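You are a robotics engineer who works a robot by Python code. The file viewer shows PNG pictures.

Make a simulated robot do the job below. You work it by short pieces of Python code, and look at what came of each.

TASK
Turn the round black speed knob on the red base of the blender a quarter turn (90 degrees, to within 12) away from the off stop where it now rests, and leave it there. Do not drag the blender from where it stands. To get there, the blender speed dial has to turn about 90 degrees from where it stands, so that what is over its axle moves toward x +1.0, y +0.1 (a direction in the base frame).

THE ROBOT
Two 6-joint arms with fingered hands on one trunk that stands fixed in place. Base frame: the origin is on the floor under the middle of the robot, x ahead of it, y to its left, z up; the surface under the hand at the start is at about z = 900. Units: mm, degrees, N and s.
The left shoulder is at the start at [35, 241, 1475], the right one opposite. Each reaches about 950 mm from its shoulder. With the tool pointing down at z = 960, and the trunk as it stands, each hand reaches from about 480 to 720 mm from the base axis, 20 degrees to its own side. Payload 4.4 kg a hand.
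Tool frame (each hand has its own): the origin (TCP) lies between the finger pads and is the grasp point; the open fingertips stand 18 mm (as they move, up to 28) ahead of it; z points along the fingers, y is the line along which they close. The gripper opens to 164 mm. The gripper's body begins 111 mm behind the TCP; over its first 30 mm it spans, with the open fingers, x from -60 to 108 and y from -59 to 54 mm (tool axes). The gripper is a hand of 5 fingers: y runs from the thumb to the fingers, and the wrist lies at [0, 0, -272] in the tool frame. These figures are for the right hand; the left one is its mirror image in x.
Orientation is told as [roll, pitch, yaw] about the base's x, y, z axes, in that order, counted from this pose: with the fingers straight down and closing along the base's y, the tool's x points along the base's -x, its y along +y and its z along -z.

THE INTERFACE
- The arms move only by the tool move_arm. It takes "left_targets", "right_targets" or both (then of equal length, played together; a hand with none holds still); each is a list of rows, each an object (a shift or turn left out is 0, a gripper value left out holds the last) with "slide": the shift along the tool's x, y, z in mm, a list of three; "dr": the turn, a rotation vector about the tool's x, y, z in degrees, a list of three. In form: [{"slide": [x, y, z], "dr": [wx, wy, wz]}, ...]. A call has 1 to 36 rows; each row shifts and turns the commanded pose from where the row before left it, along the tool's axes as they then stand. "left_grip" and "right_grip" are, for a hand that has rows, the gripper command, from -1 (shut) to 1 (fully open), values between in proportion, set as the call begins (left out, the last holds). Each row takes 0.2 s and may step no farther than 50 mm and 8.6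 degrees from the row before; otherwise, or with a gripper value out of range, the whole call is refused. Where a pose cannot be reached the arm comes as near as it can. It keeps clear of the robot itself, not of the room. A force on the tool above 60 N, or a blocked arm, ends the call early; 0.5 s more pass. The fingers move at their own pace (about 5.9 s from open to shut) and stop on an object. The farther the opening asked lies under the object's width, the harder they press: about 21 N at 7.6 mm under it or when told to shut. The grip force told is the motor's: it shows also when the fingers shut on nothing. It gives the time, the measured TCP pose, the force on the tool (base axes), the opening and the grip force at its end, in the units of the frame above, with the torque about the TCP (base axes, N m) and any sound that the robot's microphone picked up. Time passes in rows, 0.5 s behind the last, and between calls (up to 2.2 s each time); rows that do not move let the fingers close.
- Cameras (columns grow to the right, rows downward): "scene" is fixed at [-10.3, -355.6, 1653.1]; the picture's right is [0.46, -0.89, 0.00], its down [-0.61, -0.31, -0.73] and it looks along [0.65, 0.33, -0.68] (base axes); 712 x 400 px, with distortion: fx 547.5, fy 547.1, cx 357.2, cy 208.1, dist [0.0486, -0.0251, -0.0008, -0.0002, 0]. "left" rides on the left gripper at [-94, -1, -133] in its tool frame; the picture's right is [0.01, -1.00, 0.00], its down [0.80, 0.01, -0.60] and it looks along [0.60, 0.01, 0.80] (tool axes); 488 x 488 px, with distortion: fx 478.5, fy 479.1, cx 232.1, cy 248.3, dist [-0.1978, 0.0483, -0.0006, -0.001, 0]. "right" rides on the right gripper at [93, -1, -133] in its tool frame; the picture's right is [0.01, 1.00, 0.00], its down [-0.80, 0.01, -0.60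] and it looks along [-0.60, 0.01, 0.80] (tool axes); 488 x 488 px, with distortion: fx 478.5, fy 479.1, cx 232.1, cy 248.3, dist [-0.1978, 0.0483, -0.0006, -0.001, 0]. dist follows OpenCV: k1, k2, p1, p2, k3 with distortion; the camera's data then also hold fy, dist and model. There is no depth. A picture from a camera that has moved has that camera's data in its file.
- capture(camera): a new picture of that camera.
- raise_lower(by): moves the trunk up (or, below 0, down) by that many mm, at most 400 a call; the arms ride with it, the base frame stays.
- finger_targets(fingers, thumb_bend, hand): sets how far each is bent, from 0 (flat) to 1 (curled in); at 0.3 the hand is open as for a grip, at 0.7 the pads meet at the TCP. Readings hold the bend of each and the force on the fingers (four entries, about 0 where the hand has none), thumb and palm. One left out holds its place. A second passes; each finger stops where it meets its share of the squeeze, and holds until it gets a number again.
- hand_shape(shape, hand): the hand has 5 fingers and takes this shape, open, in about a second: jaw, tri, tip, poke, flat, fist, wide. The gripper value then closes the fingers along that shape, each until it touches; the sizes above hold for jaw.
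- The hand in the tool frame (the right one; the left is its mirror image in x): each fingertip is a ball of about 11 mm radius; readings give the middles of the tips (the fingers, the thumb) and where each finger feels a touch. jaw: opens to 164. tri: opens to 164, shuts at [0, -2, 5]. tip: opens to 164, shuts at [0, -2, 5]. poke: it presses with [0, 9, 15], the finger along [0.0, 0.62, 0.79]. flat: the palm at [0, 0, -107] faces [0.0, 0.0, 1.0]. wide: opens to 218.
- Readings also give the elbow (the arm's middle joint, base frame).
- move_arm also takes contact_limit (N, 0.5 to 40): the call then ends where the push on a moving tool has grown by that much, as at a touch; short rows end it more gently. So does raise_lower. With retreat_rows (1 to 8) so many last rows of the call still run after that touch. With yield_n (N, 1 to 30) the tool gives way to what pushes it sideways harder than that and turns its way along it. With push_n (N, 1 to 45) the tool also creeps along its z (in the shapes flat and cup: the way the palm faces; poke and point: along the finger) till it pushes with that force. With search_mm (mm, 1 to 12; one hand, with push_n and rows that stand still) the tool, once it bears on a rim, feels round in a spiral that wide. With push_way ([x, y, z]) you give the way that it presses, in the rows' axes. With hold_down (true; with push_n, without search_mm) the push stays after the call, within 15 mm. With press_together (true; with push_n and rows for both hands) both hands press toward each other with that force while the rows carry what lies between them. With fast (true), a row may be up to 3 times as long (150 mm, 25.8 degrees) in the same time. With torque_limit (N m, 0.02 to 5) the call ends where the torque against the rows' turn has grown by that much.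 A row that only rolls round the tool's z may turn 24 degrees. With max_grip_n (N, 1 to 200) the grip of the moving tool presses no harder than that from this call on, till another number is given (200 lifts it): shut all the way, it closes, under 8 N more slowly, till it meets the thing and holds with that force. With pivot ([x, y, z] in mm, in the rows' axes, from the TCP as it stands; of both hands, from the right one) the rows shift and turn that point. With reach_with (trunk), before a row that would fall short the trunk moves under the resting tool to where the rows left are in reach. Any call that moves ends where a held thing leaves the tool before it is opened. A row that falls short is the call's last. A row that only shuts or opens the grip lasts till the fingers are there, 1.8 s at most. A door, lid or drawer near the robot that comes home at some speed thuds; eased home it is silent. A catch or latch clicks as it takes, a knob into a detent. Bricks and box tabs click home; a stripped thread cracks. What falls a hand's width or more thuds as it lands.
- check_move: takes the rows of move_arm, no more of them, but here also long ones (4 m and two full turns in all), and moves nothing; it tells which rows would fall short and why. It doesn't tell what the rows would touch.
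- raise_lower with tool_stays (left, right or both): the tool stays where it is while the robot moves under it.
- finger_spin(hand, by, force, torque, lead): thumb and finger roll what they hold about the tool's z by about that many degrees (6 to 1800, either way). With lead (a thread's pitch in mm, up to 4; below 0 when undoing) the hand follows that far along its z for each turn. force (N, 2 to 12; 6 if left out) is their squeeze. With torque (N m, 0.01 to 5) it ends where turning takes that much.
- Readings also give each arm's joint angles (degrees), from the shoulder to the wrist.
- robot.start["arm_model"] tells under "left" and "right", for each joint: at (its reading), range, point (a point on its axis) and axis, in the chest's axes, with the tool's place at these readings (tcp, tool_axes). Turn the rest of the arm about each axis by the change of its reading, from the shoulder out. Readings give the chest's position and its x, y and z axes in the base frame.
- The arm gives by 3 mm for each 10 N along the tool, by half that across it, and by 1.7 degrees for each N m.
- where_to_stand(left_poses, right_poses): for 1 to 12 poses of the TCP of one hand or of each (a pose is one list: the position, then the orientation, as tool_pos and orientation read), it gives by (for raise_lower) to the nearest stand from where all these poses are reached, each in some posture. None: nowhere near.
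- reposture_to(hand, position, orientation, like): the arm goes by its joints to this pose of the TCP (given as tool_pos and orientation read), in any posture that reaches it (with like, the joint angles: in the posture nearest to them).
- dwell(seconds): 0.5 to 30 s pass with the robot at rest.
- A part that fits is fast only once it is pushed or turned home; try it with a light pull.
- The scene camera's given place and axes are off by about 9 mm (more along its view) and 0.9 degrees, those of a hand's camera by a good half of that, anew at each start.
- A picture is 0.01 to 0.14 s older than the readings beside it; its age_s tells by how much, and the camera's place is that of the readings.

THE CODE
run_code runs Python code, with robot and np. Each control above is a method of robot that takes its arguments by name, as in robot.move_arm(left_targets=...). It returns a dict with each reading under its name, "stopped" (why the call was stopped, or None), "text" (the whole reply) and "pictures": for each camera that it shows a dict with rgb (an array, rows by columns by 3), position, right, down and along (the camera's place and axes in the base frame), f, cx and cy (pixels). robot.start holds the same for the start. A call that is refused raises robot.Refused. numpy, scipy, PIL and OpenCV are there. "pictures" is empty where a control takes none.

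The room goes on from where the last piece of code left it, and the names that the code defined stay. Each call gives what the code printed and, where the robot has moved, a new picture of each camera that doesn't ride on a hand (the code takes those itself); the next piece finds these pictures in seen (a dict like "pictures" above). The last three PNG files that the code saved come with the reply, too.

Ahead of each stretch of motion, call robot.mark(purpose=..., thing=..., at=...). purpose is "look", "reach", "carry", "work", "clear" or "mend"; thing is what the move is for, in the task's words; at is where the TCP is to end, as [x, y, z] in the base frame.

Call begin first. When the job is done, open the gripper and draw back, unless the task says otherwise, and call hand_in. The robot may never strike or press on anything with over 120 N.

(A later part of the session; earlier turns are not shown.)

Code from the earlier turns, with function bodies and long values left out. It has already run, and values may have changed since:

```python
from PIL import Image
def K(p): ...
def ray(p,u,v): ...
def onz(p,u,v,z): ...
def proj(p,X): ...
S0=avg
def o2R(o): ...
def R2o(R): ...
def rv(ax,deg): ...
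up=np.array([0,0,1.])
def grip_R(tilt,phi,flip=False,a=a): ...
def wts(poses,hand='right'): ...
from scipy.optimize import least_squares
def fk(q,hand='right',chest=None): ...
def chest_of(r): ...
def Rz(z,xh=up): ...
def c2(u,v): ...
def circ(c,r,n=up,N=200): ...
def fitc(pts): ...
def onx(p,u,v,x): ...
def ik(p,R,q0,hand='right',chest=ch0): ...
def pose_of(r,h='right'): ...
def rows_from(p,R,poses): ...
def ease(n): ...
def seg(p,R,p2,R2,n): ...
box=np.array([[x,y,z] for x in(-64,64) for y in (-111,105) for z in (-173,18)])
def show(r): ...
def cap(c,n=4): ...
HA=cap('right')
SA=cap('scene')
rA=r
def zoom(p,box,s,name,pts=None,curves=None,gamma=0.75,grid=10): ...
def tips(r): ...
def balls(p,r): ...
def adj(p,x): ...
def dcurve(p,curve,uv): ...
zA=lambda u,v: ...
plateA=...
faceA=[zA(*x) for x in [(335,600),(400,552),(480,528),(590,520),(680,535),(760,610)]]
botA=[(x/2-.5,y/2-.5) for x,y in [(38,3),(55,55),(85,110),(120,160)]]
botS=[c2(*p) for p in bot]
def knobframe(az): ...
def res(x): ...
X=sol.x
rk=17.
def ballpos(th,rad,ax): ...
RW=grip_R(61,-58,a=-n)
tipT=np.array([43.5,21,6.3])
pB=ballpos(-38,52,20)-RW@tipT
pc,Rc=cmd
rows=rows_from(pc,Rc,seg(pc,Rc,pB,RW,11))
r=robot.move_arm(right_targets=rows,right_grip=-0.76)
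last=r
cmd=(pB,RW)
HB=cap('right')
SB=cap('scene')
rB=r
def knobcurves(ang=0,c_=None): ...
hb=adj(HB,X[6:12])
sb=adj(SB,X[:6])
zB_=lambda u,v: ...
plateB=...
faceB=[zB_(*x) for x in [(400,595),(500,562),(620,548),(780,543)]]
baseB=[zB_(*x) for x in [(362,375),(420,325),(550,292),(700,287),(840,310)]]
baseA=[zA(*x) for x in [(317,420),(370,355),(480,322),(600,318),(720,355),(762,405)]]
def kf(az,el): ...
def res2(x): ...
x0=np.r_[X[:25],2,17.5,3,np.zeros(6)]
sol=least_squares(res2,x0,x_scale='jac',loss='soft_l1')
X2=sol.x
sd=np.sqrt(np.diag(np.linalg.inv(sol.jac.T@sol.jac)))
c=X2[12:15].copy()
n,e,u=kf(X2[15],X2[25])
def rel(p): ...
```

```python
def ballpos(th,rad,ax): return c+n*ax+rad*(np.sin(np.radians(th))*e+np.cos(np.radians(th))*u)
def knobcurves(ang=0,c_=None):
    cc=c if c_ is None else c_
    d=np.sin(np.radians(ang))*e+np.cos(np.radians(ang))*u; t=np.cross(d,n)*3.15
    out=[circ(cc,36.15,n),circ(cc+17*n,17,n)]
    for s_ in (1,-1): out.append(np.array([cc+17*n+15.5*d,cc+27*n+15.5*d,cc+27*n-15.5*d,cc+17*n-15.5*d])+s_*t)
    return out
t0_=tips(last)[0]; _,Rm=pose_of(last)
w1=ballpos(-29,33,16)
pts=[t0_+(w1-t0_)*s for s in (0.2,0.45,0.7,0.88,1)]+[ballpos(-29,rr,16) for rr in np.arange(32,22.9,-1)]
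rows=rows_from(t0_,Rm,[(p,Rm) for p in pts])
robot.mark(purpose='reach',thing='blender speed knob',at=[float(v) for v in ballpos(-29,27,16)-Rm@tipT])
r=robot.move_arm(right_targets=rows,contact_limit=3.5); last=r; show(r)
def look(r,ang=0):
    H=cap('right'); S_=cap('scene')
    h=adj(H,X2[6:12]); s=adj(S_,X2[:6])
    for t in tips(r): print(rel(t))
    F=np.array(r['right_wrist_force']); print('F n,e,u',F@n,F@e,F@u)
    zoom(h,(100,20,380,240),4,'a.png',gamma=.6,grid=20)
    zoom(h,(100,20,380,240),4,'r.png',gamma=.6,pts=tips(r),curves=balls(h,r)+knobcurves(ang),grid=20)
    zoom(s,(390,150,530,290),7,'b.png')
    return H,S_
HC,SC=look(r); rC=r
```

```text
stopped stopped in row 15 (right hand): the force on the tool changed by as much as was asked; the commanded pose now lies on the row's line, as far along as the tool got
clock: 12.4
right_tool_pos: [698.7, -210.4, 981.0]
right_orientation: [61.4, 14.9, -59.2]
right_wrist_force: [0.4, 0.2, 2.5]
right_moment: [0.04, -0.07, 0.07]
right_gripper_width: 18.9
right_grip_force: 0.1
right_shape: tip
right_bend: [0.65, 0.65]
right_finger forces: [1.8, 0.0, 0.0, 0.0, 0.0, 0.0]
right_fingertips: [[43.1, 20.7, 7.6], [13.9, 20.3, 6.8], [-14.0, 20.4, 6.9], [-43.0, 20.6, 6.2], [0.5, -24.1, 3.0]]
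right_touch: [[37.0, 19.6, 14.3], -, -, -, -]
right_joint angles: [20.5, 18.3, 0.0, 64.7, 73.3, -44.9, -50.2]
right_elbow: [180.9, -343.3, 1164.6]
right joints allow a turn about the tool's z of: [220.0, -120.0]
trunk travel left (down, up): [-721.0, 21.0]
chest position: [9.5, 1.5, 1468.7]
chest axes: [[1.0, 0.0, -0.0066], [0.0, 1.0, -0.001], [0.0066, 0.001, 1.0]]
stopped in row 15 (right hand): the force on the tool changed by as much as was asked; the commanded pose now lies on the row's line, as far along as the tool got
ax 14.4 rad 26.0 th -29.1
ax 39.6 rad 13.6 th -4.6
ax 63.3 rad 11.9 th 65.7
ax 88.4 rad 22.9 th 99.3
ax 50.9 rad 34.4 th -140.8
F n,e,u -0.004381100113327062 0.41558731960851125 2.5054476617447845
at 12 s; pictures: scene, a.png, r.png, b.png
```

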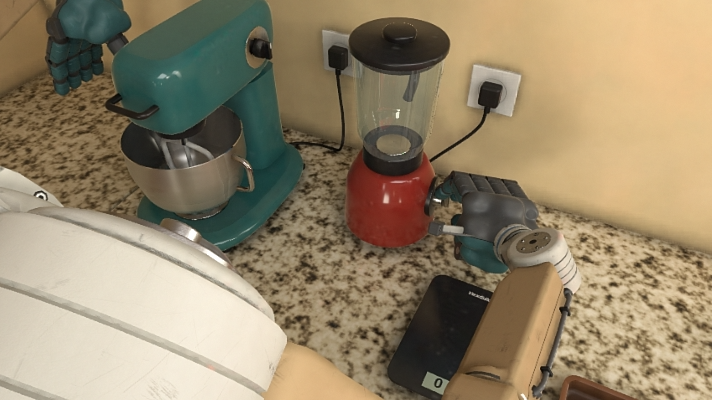

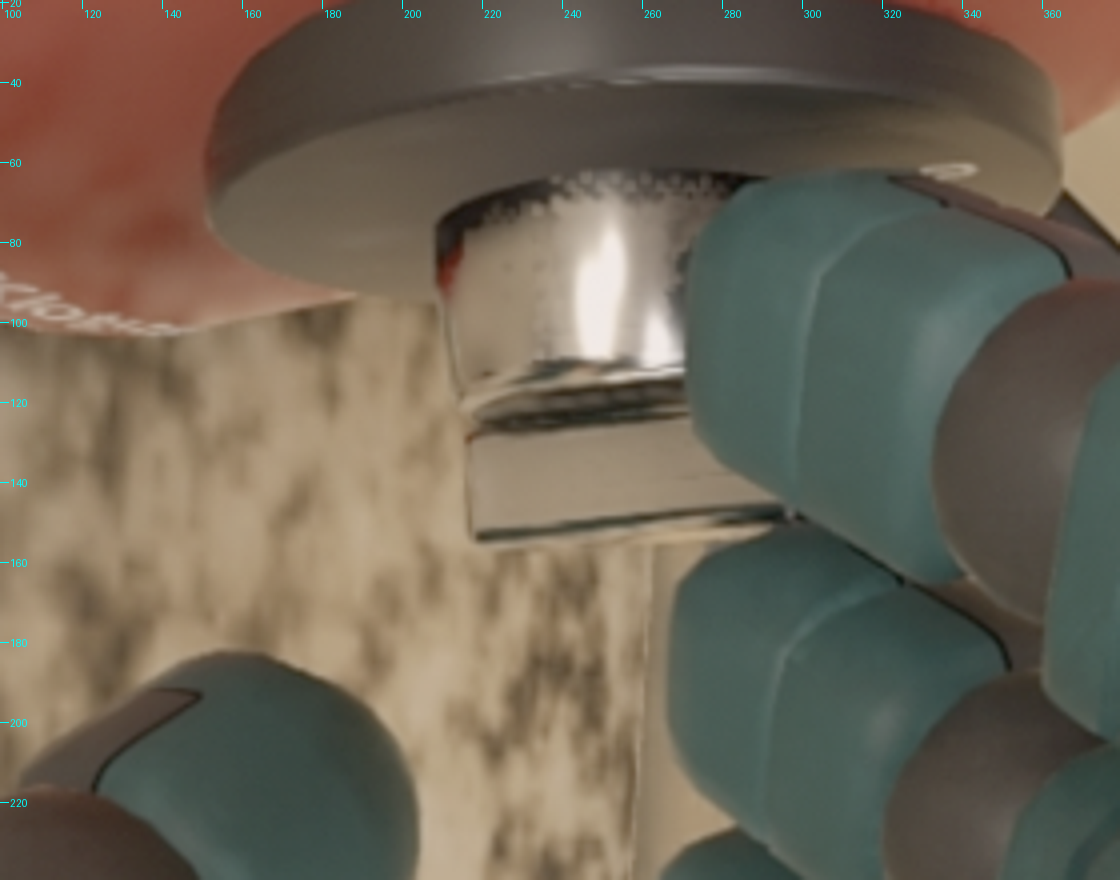

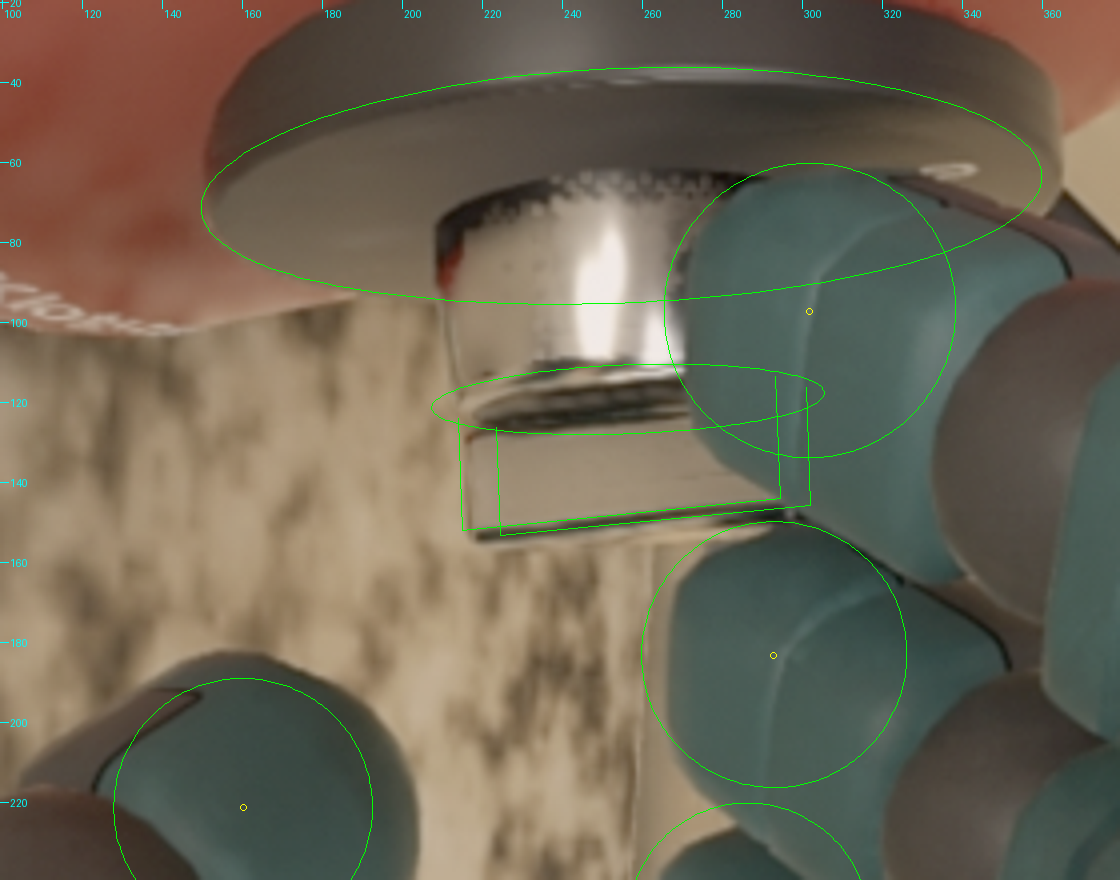

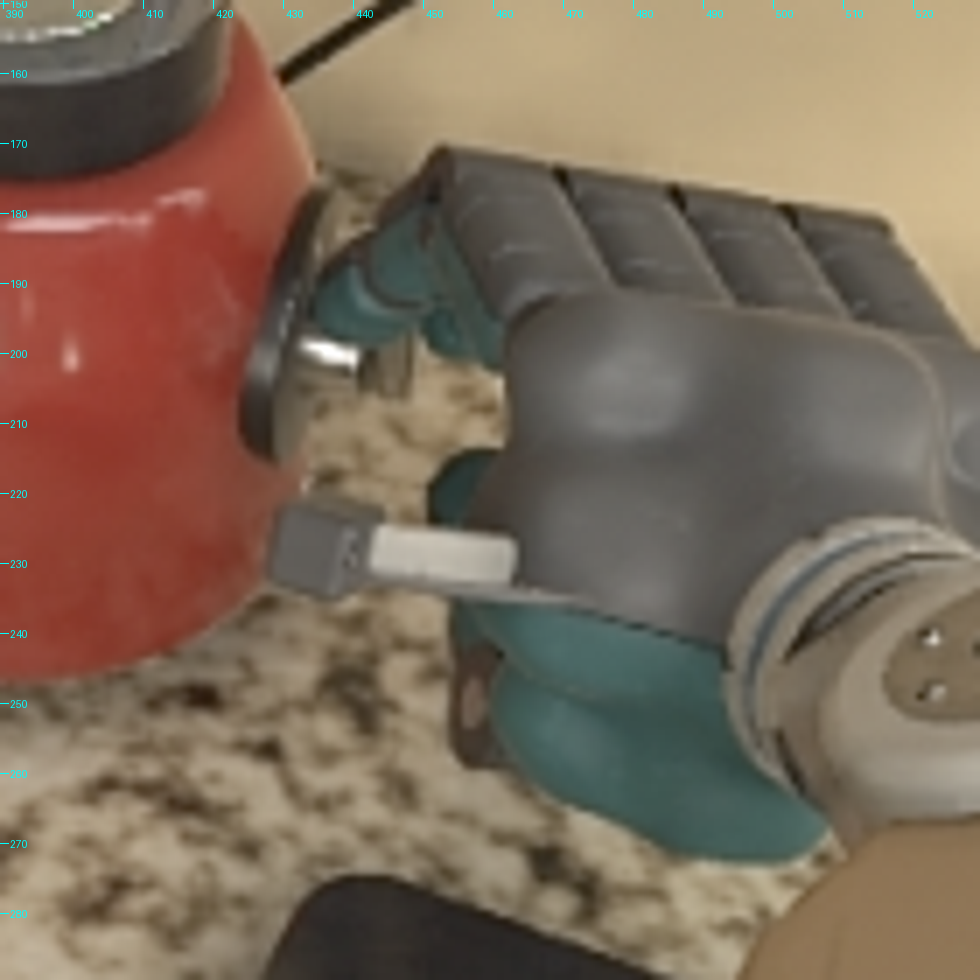

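```python
_,Rm=pose_of(last)
ths=[-29,-29]+list(-29+40*ease(13))
pts=[ballpos(t,26,14.4) for t in ths]
rows=rows_from(ballpos(-29,26,14.4),Rm,[(p,Rm) for p in pts])
way=-(np.sin(np.radians(-5))*e+np.cos(np.radians(-5))*u)
robot.mark(purpose='work',thing='blender speed knob',at=[float(v) for v in pts[-1]-Rm@tipT])
r=robot.move_arm(right_targets=rows,push_n=7,push_way=[float(v) for v in Rm.T@way]); last=r; show(r)
HD,SD=look(r,60); rD=r
```

```text
stopped None
clock: 15.9
right_tool_pos: [716.9, -209.0, 980.5]
right_orientation: [61.6, 15.1, -59.3]
right_wrist_force: [1.4, 0.5, 4.9]
right_moment: [0.18, 0.09, -0.05]
right_gripper_width: 19.7
right_grip_force: 0.1
right_shape: tip
right_bend: [0.65, 0.65]
right_finger forces: [5.5, 0.1, 0.0, 0.1, 0.0, 0.0]
right_fingertips: [[42.9, 21.7, 7.0], [14.5, 21.8, 6.3], [-14.2, 21.9, 7.1], [-43.3, 22.1, 7.1], [0.5, -24.1, 3.0]]
right_touch: [[41.7, 12.9, 8.5], -, -, -, -]
right_joint angles: [24.1, 18.0, 0.0, 59.0, 75.4, -44.1, -53.0]
right_elbow: [201.6, -335.0, 1176.6]
right joints allow a turn about the tool's z of: [220.0, -110.0]
trunk travel left (down, up): [-721.0, 21.0]
chest position: [9.5, 1.9, 1468.7]
chest axes: [[1.0, 0.0, -0.0066], [0.0, 1.0, -0.0012], [0.0066, 0.0012, 1.0]]
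heard: click
ax 15.2 rad 24.1 th 14.1
ax 39.7 rad 22.8 th 49.5
ax 63.7 rad 30.5 th 79.7
ax 88.5 rad 42.5 th 94.8
ax 50.9 rad 27.3 th -172.8
F n,e,u -0.06359071500735398 1.4375134811537285 4.914215218370695
at 17 s; pictures: scene, a.png, r.png, b.png
```

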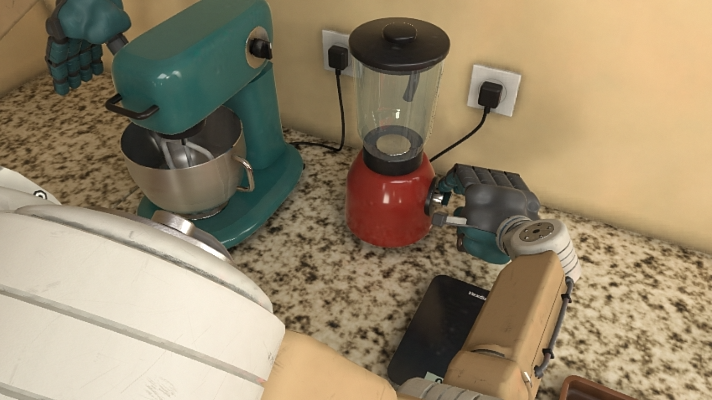

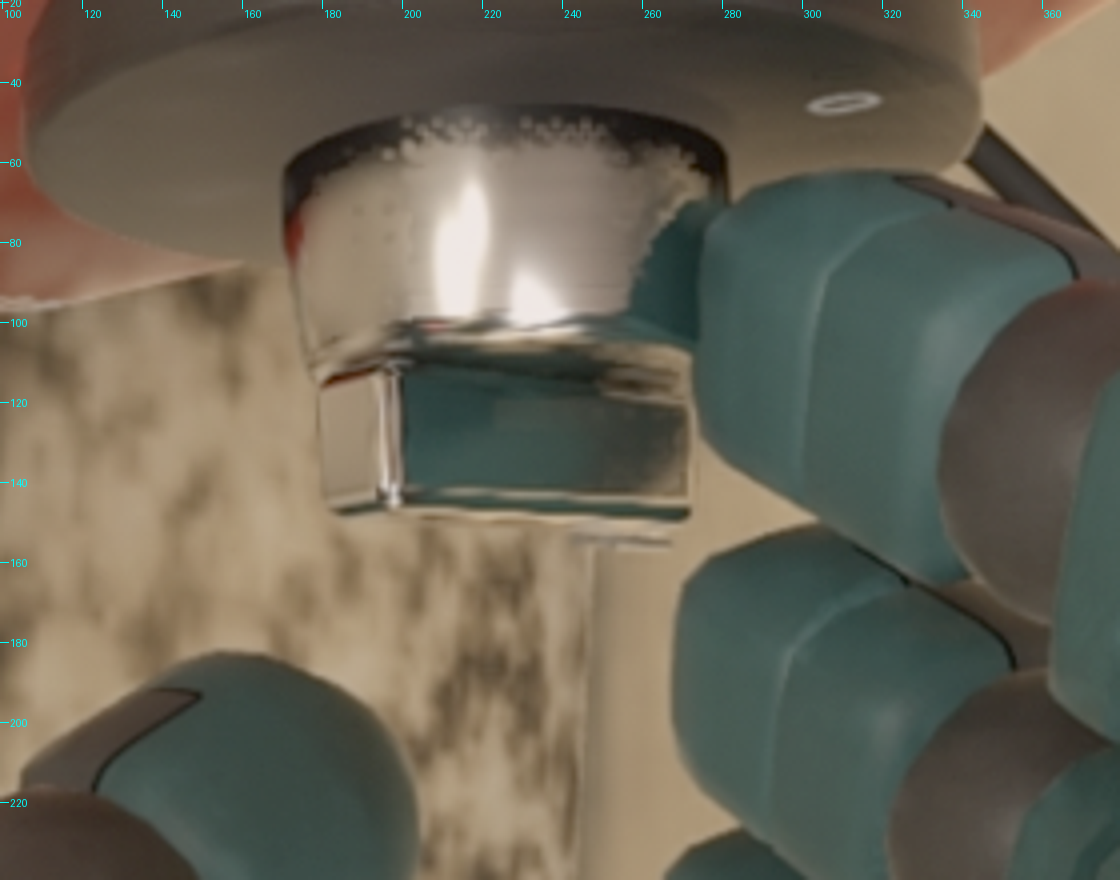

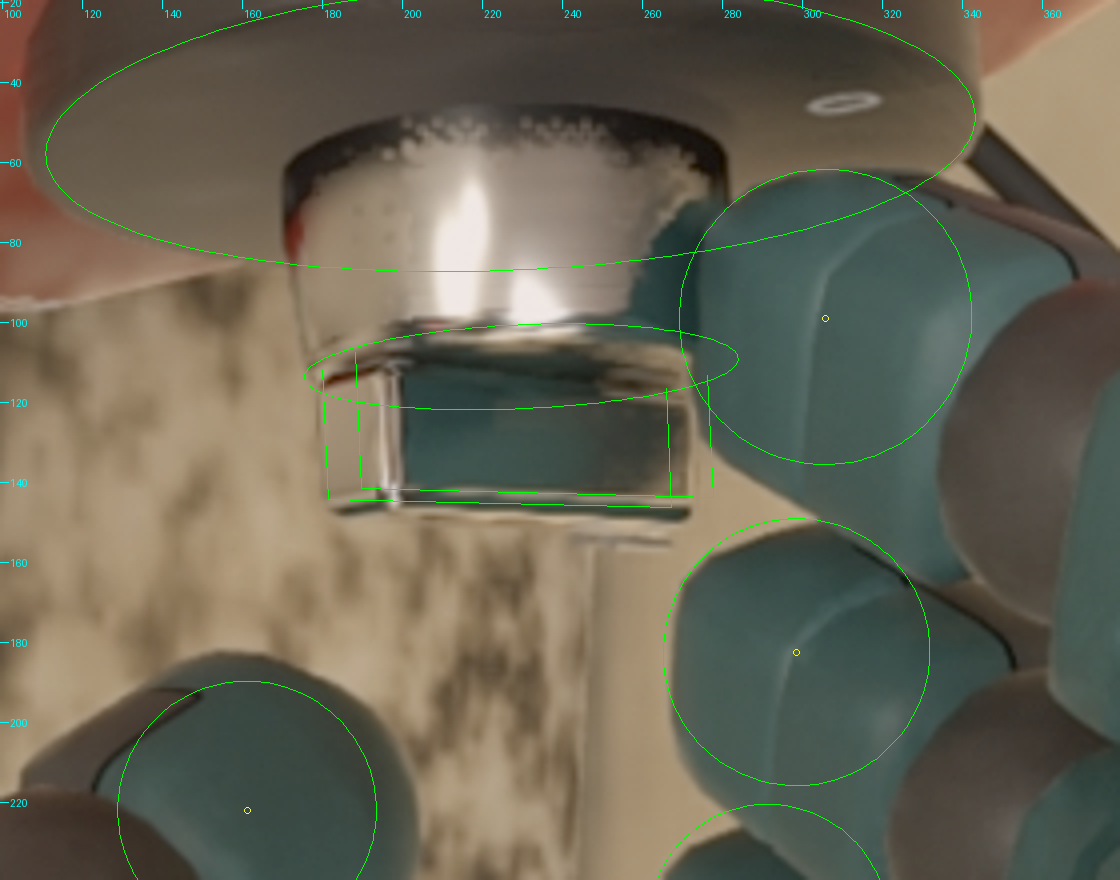

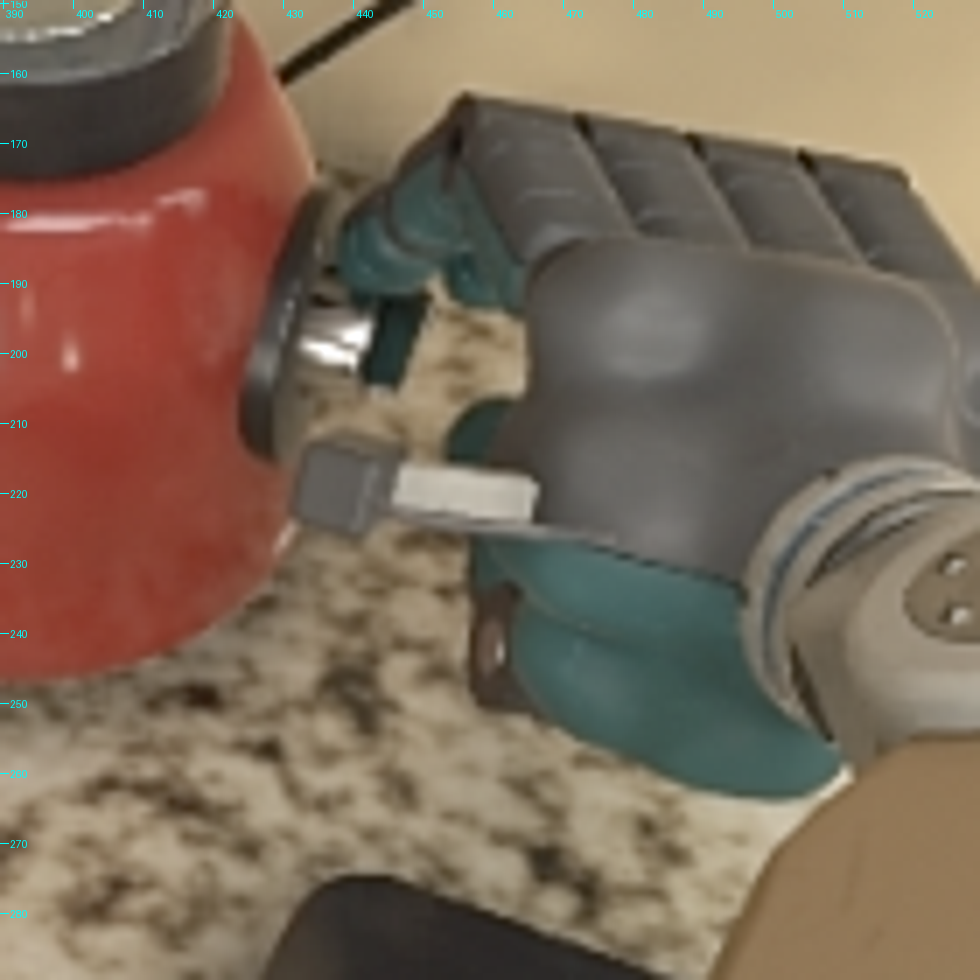

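```python
z4=lambda a_,b_:(100+a_/4-.5,20+b_/4-.5)
obs={'A':(HA,[((1,-1),zA(715,686)),((-1,-1),zA(345,742)),((-1,1),zA(385,780))],[zA(317,420),zA(762,405)]),
     'B':(HB,[((1,-1),zB_(822,730)),((-1,-1),zB_(410,770)),((-1,1),zB_(455,788))],[zB_(362,375)]),
     'C':(HC,[((1,-1),z4(793,513)),((-1,-1),z4(473,538))],[z4(436,232)]),
     'D':(HD,[((1,-1),z4(692,513)),((-1,-1),z4(392,498)),((-1,1),z4(326,511))],[z4(283,185),z4(729,178)])}
def fitang(free):
    keys=list(obs)
    def f(x):
        hf,tf,r0,Lf=x[:4]; o=[]
        for i,k in enumerate(keys):
            H,cs,bs=obs[k]; h=adj(H,X2[6:12]); off=x[4+2*i:6+2*i]
            an=x[4+2*len(keys)+free.index(k)] if k in free else 0
            d=np.sin(np.radians(an))*e+np.cos(np.radians(an))*u; t=np.cos(np.radians(an))*e-np.sin(np.radians(an))*u
            for (sg,sd_),uv in cs: o+=list(proj(h,c+n*Lf+d*hf*sg+t*tf*sd_)[0]+off-uv)
            b=proj(h,circ(c,r0,n))[:,0]+off[0]
            o.append(b.min()-bs[0][0])
            if len(bs)>1:o.append(b.max()-bs[1][0])
            o+=list(off/4)
        return np.array(o)
    s=least_squares(f,np.r_[15,3.5,17,27,np.zeros(2*len(keys)),[70]*len(free)])
    print(s.x,np.sqrt(np.diag(np.linalg.inv(s.jac.T@s.jac)))[-len(free):],s.fun)
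fitang(['D'])
# the marks on the plate
def onplate(H,uv):
    h=adj(H,X2[6:12]); d=ray(h,*uv); return h['position']+d*((c-h['position'])@n)/(d@n)
print('0:',rel(onplate(HA,zA(880,348))),' 1:',rel(onplate(HA,zA(806,485))))
```

```text
[15.7   3.71 17.38 27.89 -0.71 -1.35  0.43 -1.89  3.53  0.34 -1.7   0.77 72.79] [1.28] [ 0.81  0.26 -0.27  0.68 -0.1  -0.86 -0.18 -0.22 -0.18 -0.34 -0.21  0.11 -0.68  0.83  2.08 -0.83 -1.21  0.11 -0.47  0.29 -0.82 -0.25  0.8  -0.26  0.88  0.08
  0.31  0.88 -0.54 -0.46  0.98 -0.47  0.27 -0.91 -0.43  0.19]
0: ax 0.0 rad 27.4 th 1.9  1: ax 0.0 rad 28.1 th 62.6
at 17 s; pictures: none, as the robot has not moved
```

```python
_,Rm=pose_of(last)
dth=np.degrees(4.8/24.1)
pts=[ballpos(14+dth*s,24.1,15.2) for s in ease(6)]
rows=rows_from(ballpos(14,24.1,15.2),Rm,[(p,Rm) for p in pts])
way=-(np.sin(np.radians(19))*e+np.cos(np.radians(19))*u)
robot.mark(purpose='work',thing='blender speed knob',at=[float(v) for v in pts[-1]-Rm@tipT])
r=robot.move_arm(right_targets=rows,push_n=6.5,push_way=[float(v) for v in Rm.T@way]); last=r; show(r)
HE,SE=look(r,90); rE=r
```

```text
stopped None
clock: 18.4
right_tool_pos: [722.3, -209.0, 980.4]
right_orientation: [61.6, 15.3, -59.4]
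right_wrist_force: [1.2, 0.6, 5.1]
right_moment: [0.21, 0.07, -0.06]
right_gripper_width: 19.6
right_grip_force: 0.0
right_shape: tip
right_bend: [0.65, 0.65]
right_finger forces: [5.6, 0.1, 0.0, 0.1, 0.0, 0.0]
right_fingertips: [[42.9, 21.7, 7.0], [14.5, 21.8, 6.3], [-14.2, 21.9, 7.1], [-43.3, 22.1, 7.1], [0.5, -24.1, 3.0]]
right_touch: [[43.0, 13.3, 6.6], -, -, -, -]
right_joint angles: [25.0, 17.9, 0.0, 57.4, 76.0, -43.9, -53.8]
right_elbow: [205.9, -335.4, 1179.2]
right joints allow a turn about the tool's z of: [220.0, -110.0]
trunk travel left (down, up): [-721.0, 21.0]
chest position: [9.8, 1.8, 1468.7]
chest axes: [[1.0, 0.0, -0.0068], [0.0, 1.0, -0.0012], [0.0068, 0.0012, 1.0]]
ax 15.7 rad 26.0 th 25.9
ax 40.2 rad 27.1 th 57.2
ax 64.2 rad 35.8 th 81.5
ax 89.0 rad 47.9 th 94.6
ax 51.2 rad 27.3 th 176.0
F n,e,u -0.16719122016246885 1.2467619588255336 5.121291996549903
at 18 s; pictures: scene, a.png, r.png, b.png
```

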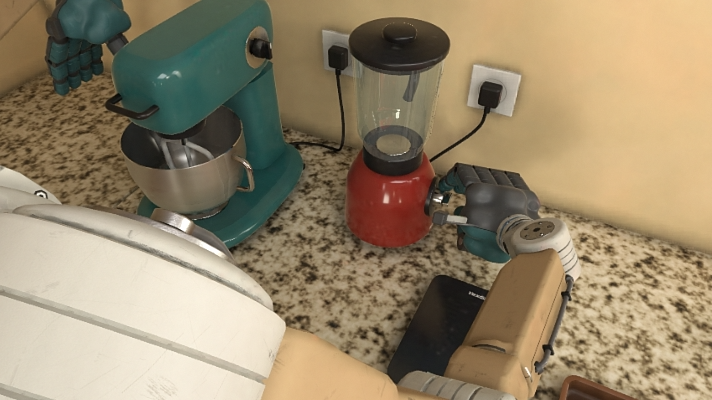

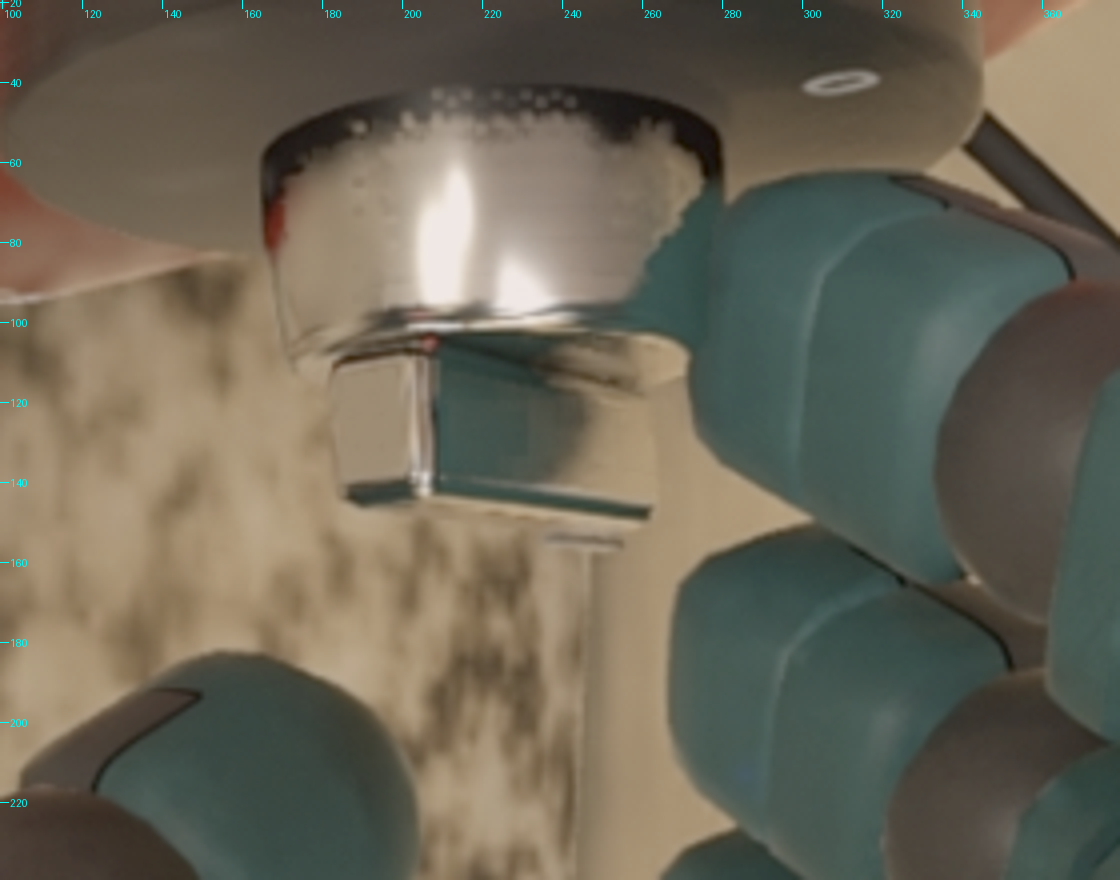

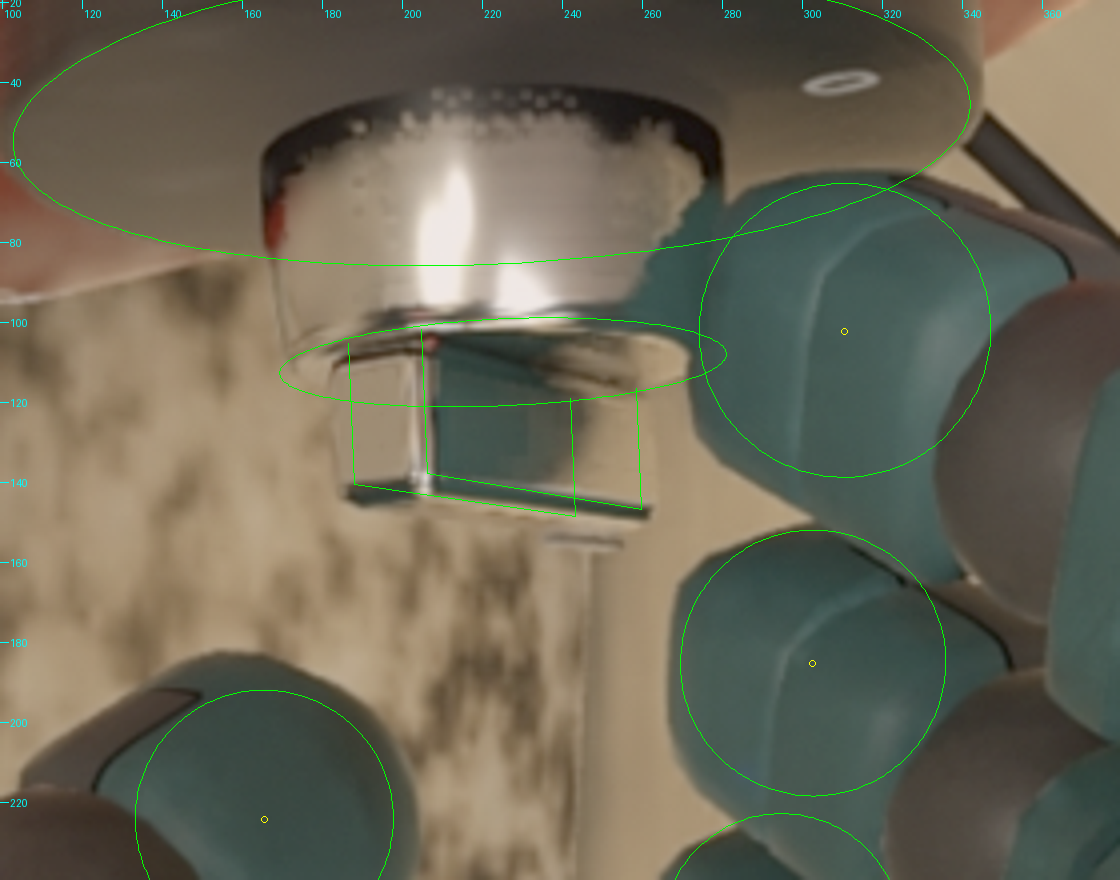

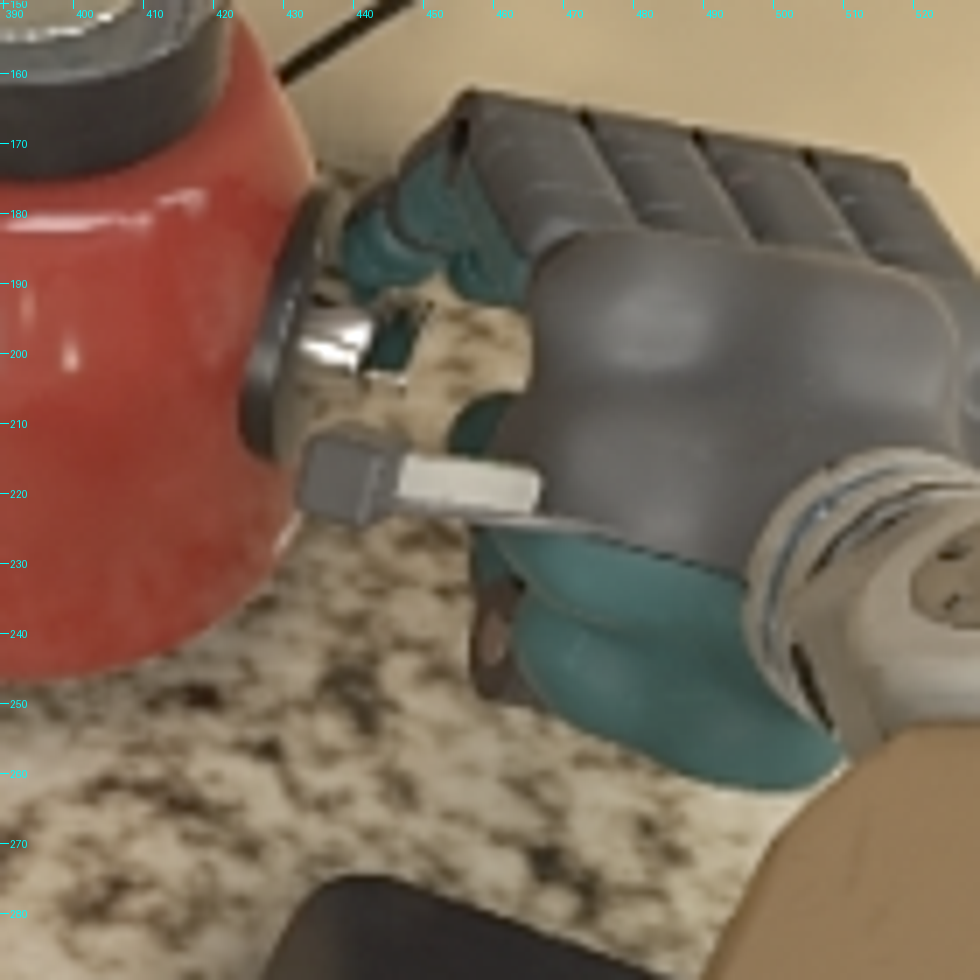

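```python
obs['E']=(HE,[((1,-1),z4(655,513)),((-1,-1),z4(424,488)),((-1,1),z4(342,499))],[z4(262,170),z4(723,160)])
fitang(['D','E'])
```

```text
[15.67  3.69 17.47 28.07 -0.72 -1.62  0.46 -2.33  3.6  -0.17 -1.71  0.19 -0.03 -0.96 72.66 87.47] [1.28 0.93] [ 0.77  0.29 -0.22  0.69 -0.07 -0.87 -0.35 -0.08 -0.18 -0.4  -0.21  0.16 -0.55  0.83  2.16 -0.85 -1.42  0.12 -0.58  0.31 -0.77 -0.07  0.78 -0.47  0.9  -0.04
  0.28  0.82 -0.57 -0.39  1.06 -0.44 -0.05 -0.62 -0.43  0.05  0.1   1.07 -0.01 -0.63 -0.24 -0.37  0.63 -0.47 -0.01 -0.24]
at 18 s; pictures: none, as the robot has not moved
```

```python
pm,Rm=pose_of(last)
nd=np.sin(np.radians(22))*e+np.cos(np.radians(22))*u
offs=[nd*1,nd*2.5,nd*5,nd*8+n*1,nd*10+u*4+n*4,nd*10+u*10+n*9-e*3,nd*10+u*15+n*14-e*8]
rows=rows_from(pm,Rm,[(pm+o,Rm) for o in offs])
robot.mark(purpose='clear',thing='blender speed knob',at=[float(v) for v in pm+offs[-1]])
r=robot.move_arm(right_targets=rows); last=r; show(r)
HF=cap('right'); hf_=adj(HF,X2[6:12])
zoom(hf_,(20,0,300,200),4,'a.png',gamma=.6,grid=20)
zoom(hf_,(20,0,300,200),4,'r.png',gamma=.6,grid=20,curves=knobcurves(90))
```

```text
stopped None
clock: 20.3
right_tool_pos: [718.1, -221.8, 1000.6]
right_orientation: [61.2, 14.8, -59.6]
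right_wrist_force: [-0.5, 0.2, 0.3]
right_moment: [0.05, 0.01, 0.05]
right_gripper_width: 18.8
right_grip_force: 0.1
right_shape: tip
right_bend: [0.66, 0.65]
right_finger forces: [0.1, 0.0, 0.0, 0.0, 0.0, 0.0]
right_fingertips: [[43.4, 19.5, 6.7], [13.5, 20.5, 5.8], [-14.5, 19.9, 5.9], [-43.4, 20.7, 6.0], [0.5, -24.1, 3.0]]
right_joint angles: [23.4, 19.8, 0.0, 63.1, 73.4, -45.6, -48.4]
right_elbow: [195.9, -350.3, 1178.0]
right joints allow a turn about the tool's z of: [220.0, -120.0]
trunk travel left (down, up): [-721.0, 21.0]
chest position: [9.9, 1.1, 1468.7]
chest axes: [[1.0, 0.0001, -0.0069], [-0.0001, 1.0, -0.0007], [0.0069, 0.0007, 1.0]]
at 20 s; pictures: scene, a.png, r.png
```

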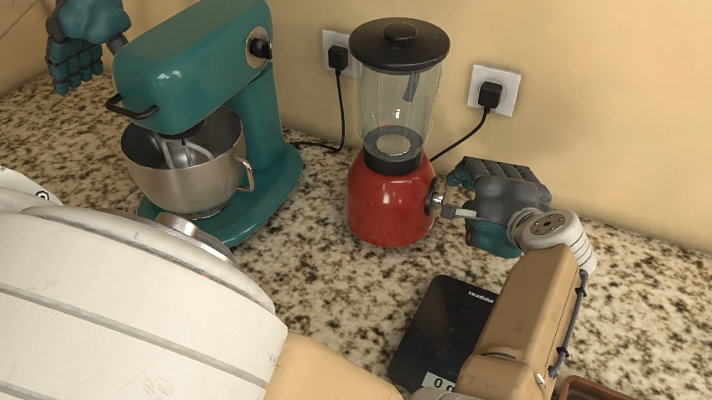

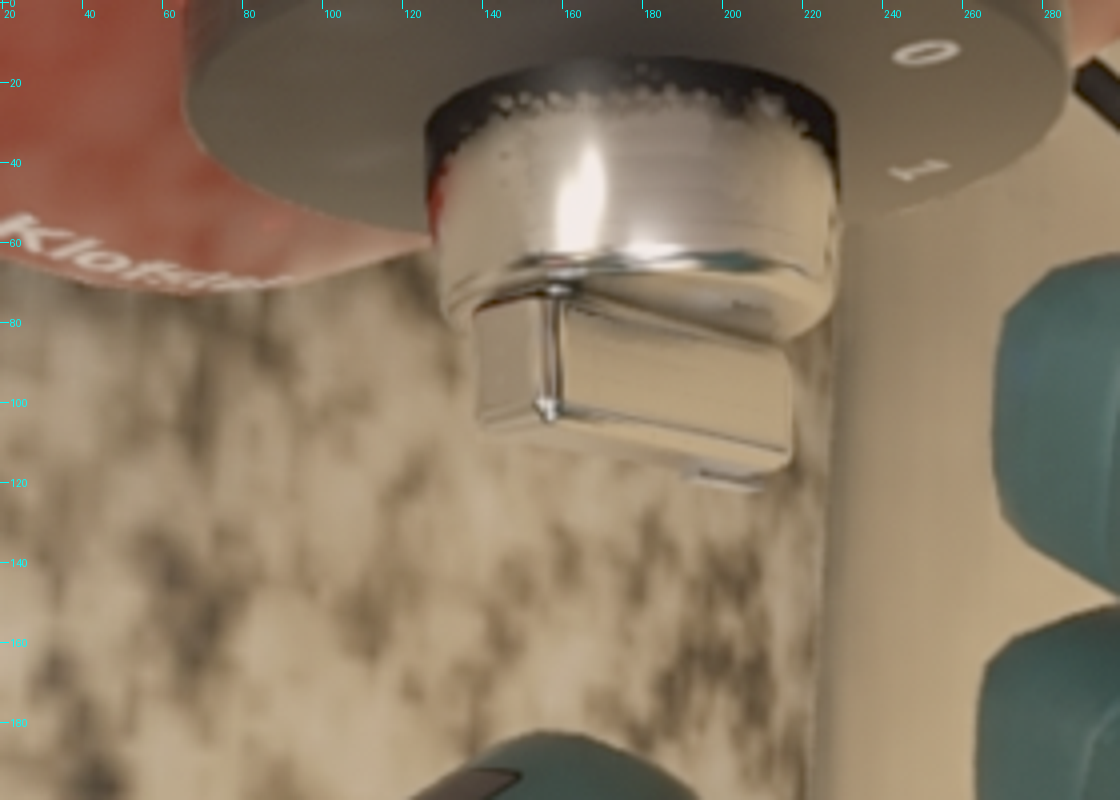

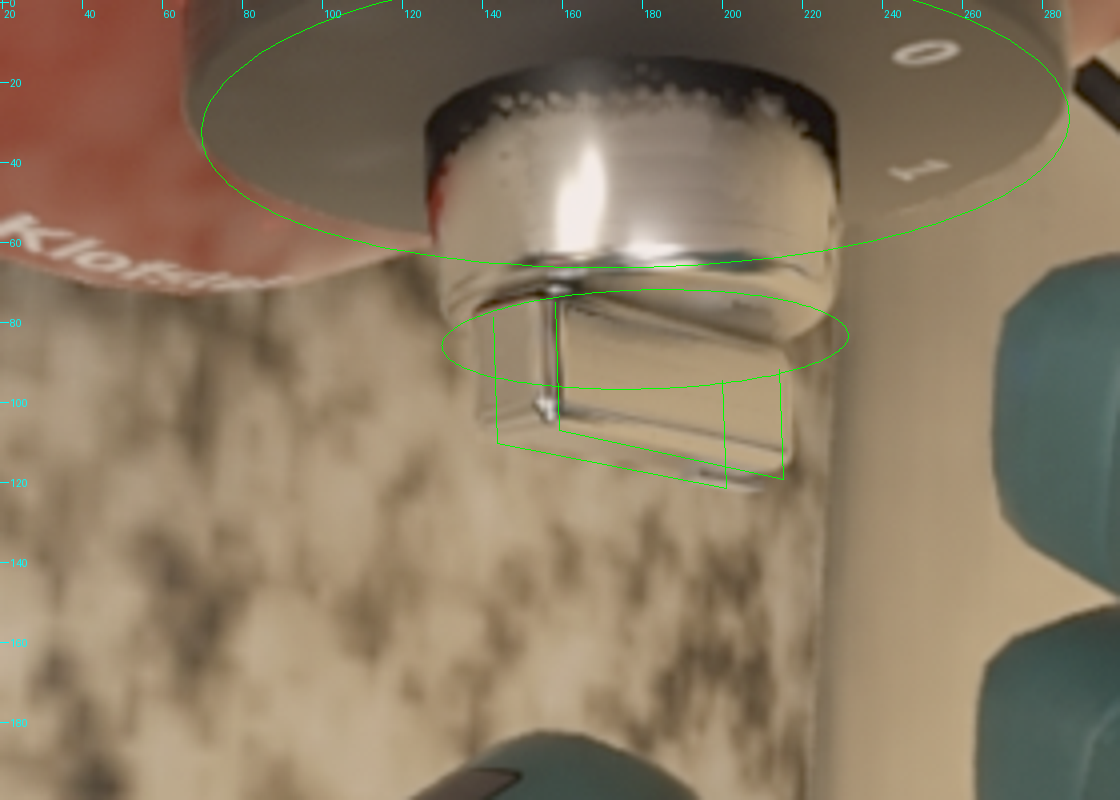

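```python
zF=lambda a_,b_:(20+a_/4-.5,b_/4-.5)
obs['F']=(HF,[((1,-1),zF(793,458)),((-1,-1),zF(548,410)),((-1,1),zF(477,422))],[zF(425,140),zF(838,150)])
fitang(['D','E','F'])
pm,Rm=pose_of(last)
pEnd=np.array([600,-285,1090.])
rows=rows_from(pm,Rm,seg(pm,Rm,pEnd,Rm,20))
print(robot.check_move(right_targets=rows)['text'])
print((box@Rm.T+pEnd).min(0),(box@Rm.T+pEnd).max(0))
t=dict(HF); t['position']=HF['position']+pEnd-pm; print(proj(t,[c,c+27*n]))
```

```text
[15.69  3.73 17.46 27.56 -0.7  -0.84  0.51 -1.07  3.65  1.29 -1.69  1.83 -0.01  0.74 -1.56 -6.94 72.75 87.54 86.77] [1.26 0.92 1.1 ] [ 0.77  0.23 -0.28  0.66 -0.07 -0.84 -0.31 -0.08 -0.18 -0.21 -0.22  0.04 -0.65  0.83  2.18 -0.8  -1.34  0.13 -0.27  0.32 -0.9  -0.18  0.82 -0.37  0.91  0.32
  0.33  0.93 -0.52 -0.55  0.91 -0.49  0.02 -0.64 -0.42  0.46  0.14  1.22  0.08 -0.81 -0.41 -0.46  0.69 -0.5  -0.    0.18 -0.46 -0.44 -0.24  0.09  0.32  0.78
  0.04  0.44 -0.39 -1.74]
every row is in reach
right fingertips at the last pose, as now bent (base frame): [[593.0, -246.0, 1116.0], [607.0, -270.0, 1109.0], [621.0, -293.0, 1101.0], [635.0, -318.0, 1094.0], [589.0, -286.0, 1069.0]]
[ 390.01 -439.08  971.22] [ 699.32 -216.41 1275.89]
[[187.82  28.3 ]
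 [189.23  68.28]]
at 20 s; pictures: scene
```

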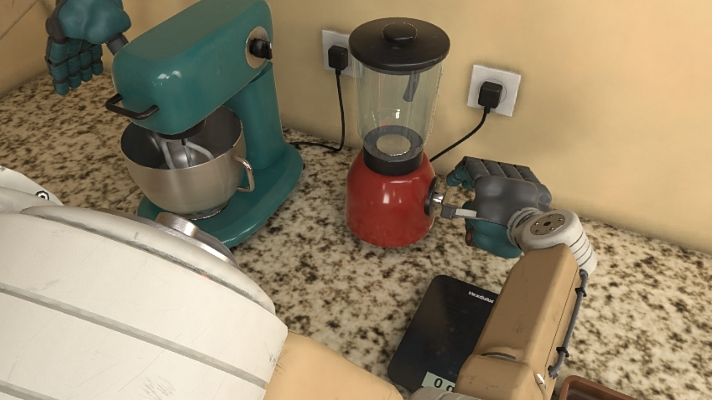

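```python
rows=rows_from(pm,Rm,seg(pm,Rm,pEnd,Rm,22))
robot.mark(purpose='clear',thing='blender speed knob',at=[float(v) for v in pEnd])
r=robot.move_arm(right_targets=rows,right_grip=1); last=r; show(r)
HG=cap('right'); SG=cap('scene',8); hg=adj(HG,X2[6:12])
zoom(hg,(120,0,260,100),8,'a.png',gamma=.6,grid=20)
zoom(hg,(120,0,260,100),8,'r.png',gamma=.6,grid=20,curves=knobcurves(90))
Image.fromarray(np.hstack([S0[0:270,320:480],SG['rgb'][0:270,320:480]])).resize((1280,1080),Image.BICUBIC).save('b.png')
```

```text
stopped None
clock: 25.0
right_tool_pos: [599.1, -286.6, 1091.2]
right_orientation: [61.4, 14.9, -59.6]
right_wrist_force: [-0.1, -0.6, 0.3]
right_moment: [0.03, 0.03, 0.04]
right_gripper_width: 164.2
right_grip_force: 0.1
right_shape: tip
right_bend: [0.3, 0.23]
right_finger forces: [0.1, 0.0, 0.1, 0.0, 0.0, 0.0]
right_fingertips: [[42.7, 92.8, 7.1], [14.4, 92.5, 7.2], [-14.0, 93.9, 7.5], [-43.8, 92.8, 7.3], [1.0, -96.5, 4.0]]
right_joint angles: [4.3, 36.4, 0.0, 97.7, 76.1, -48.9, -27.8]
right_elbow: [74.9, -450.0, 1185.8]
right joints allow a turn about the tool's z of: [200.0, -140.0]
trunk travel left (down, up): [-721.0, 21.0]
chest position: [8.5, -0.3, 1468.1]
chest axes: [[1.0, 0.0, -0.006], [0.0, 1.0, -0.0001], [0.006, 0.0001, 1.0]]
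at 25 s; pictures: scene, a.png, r.png, b.png
```

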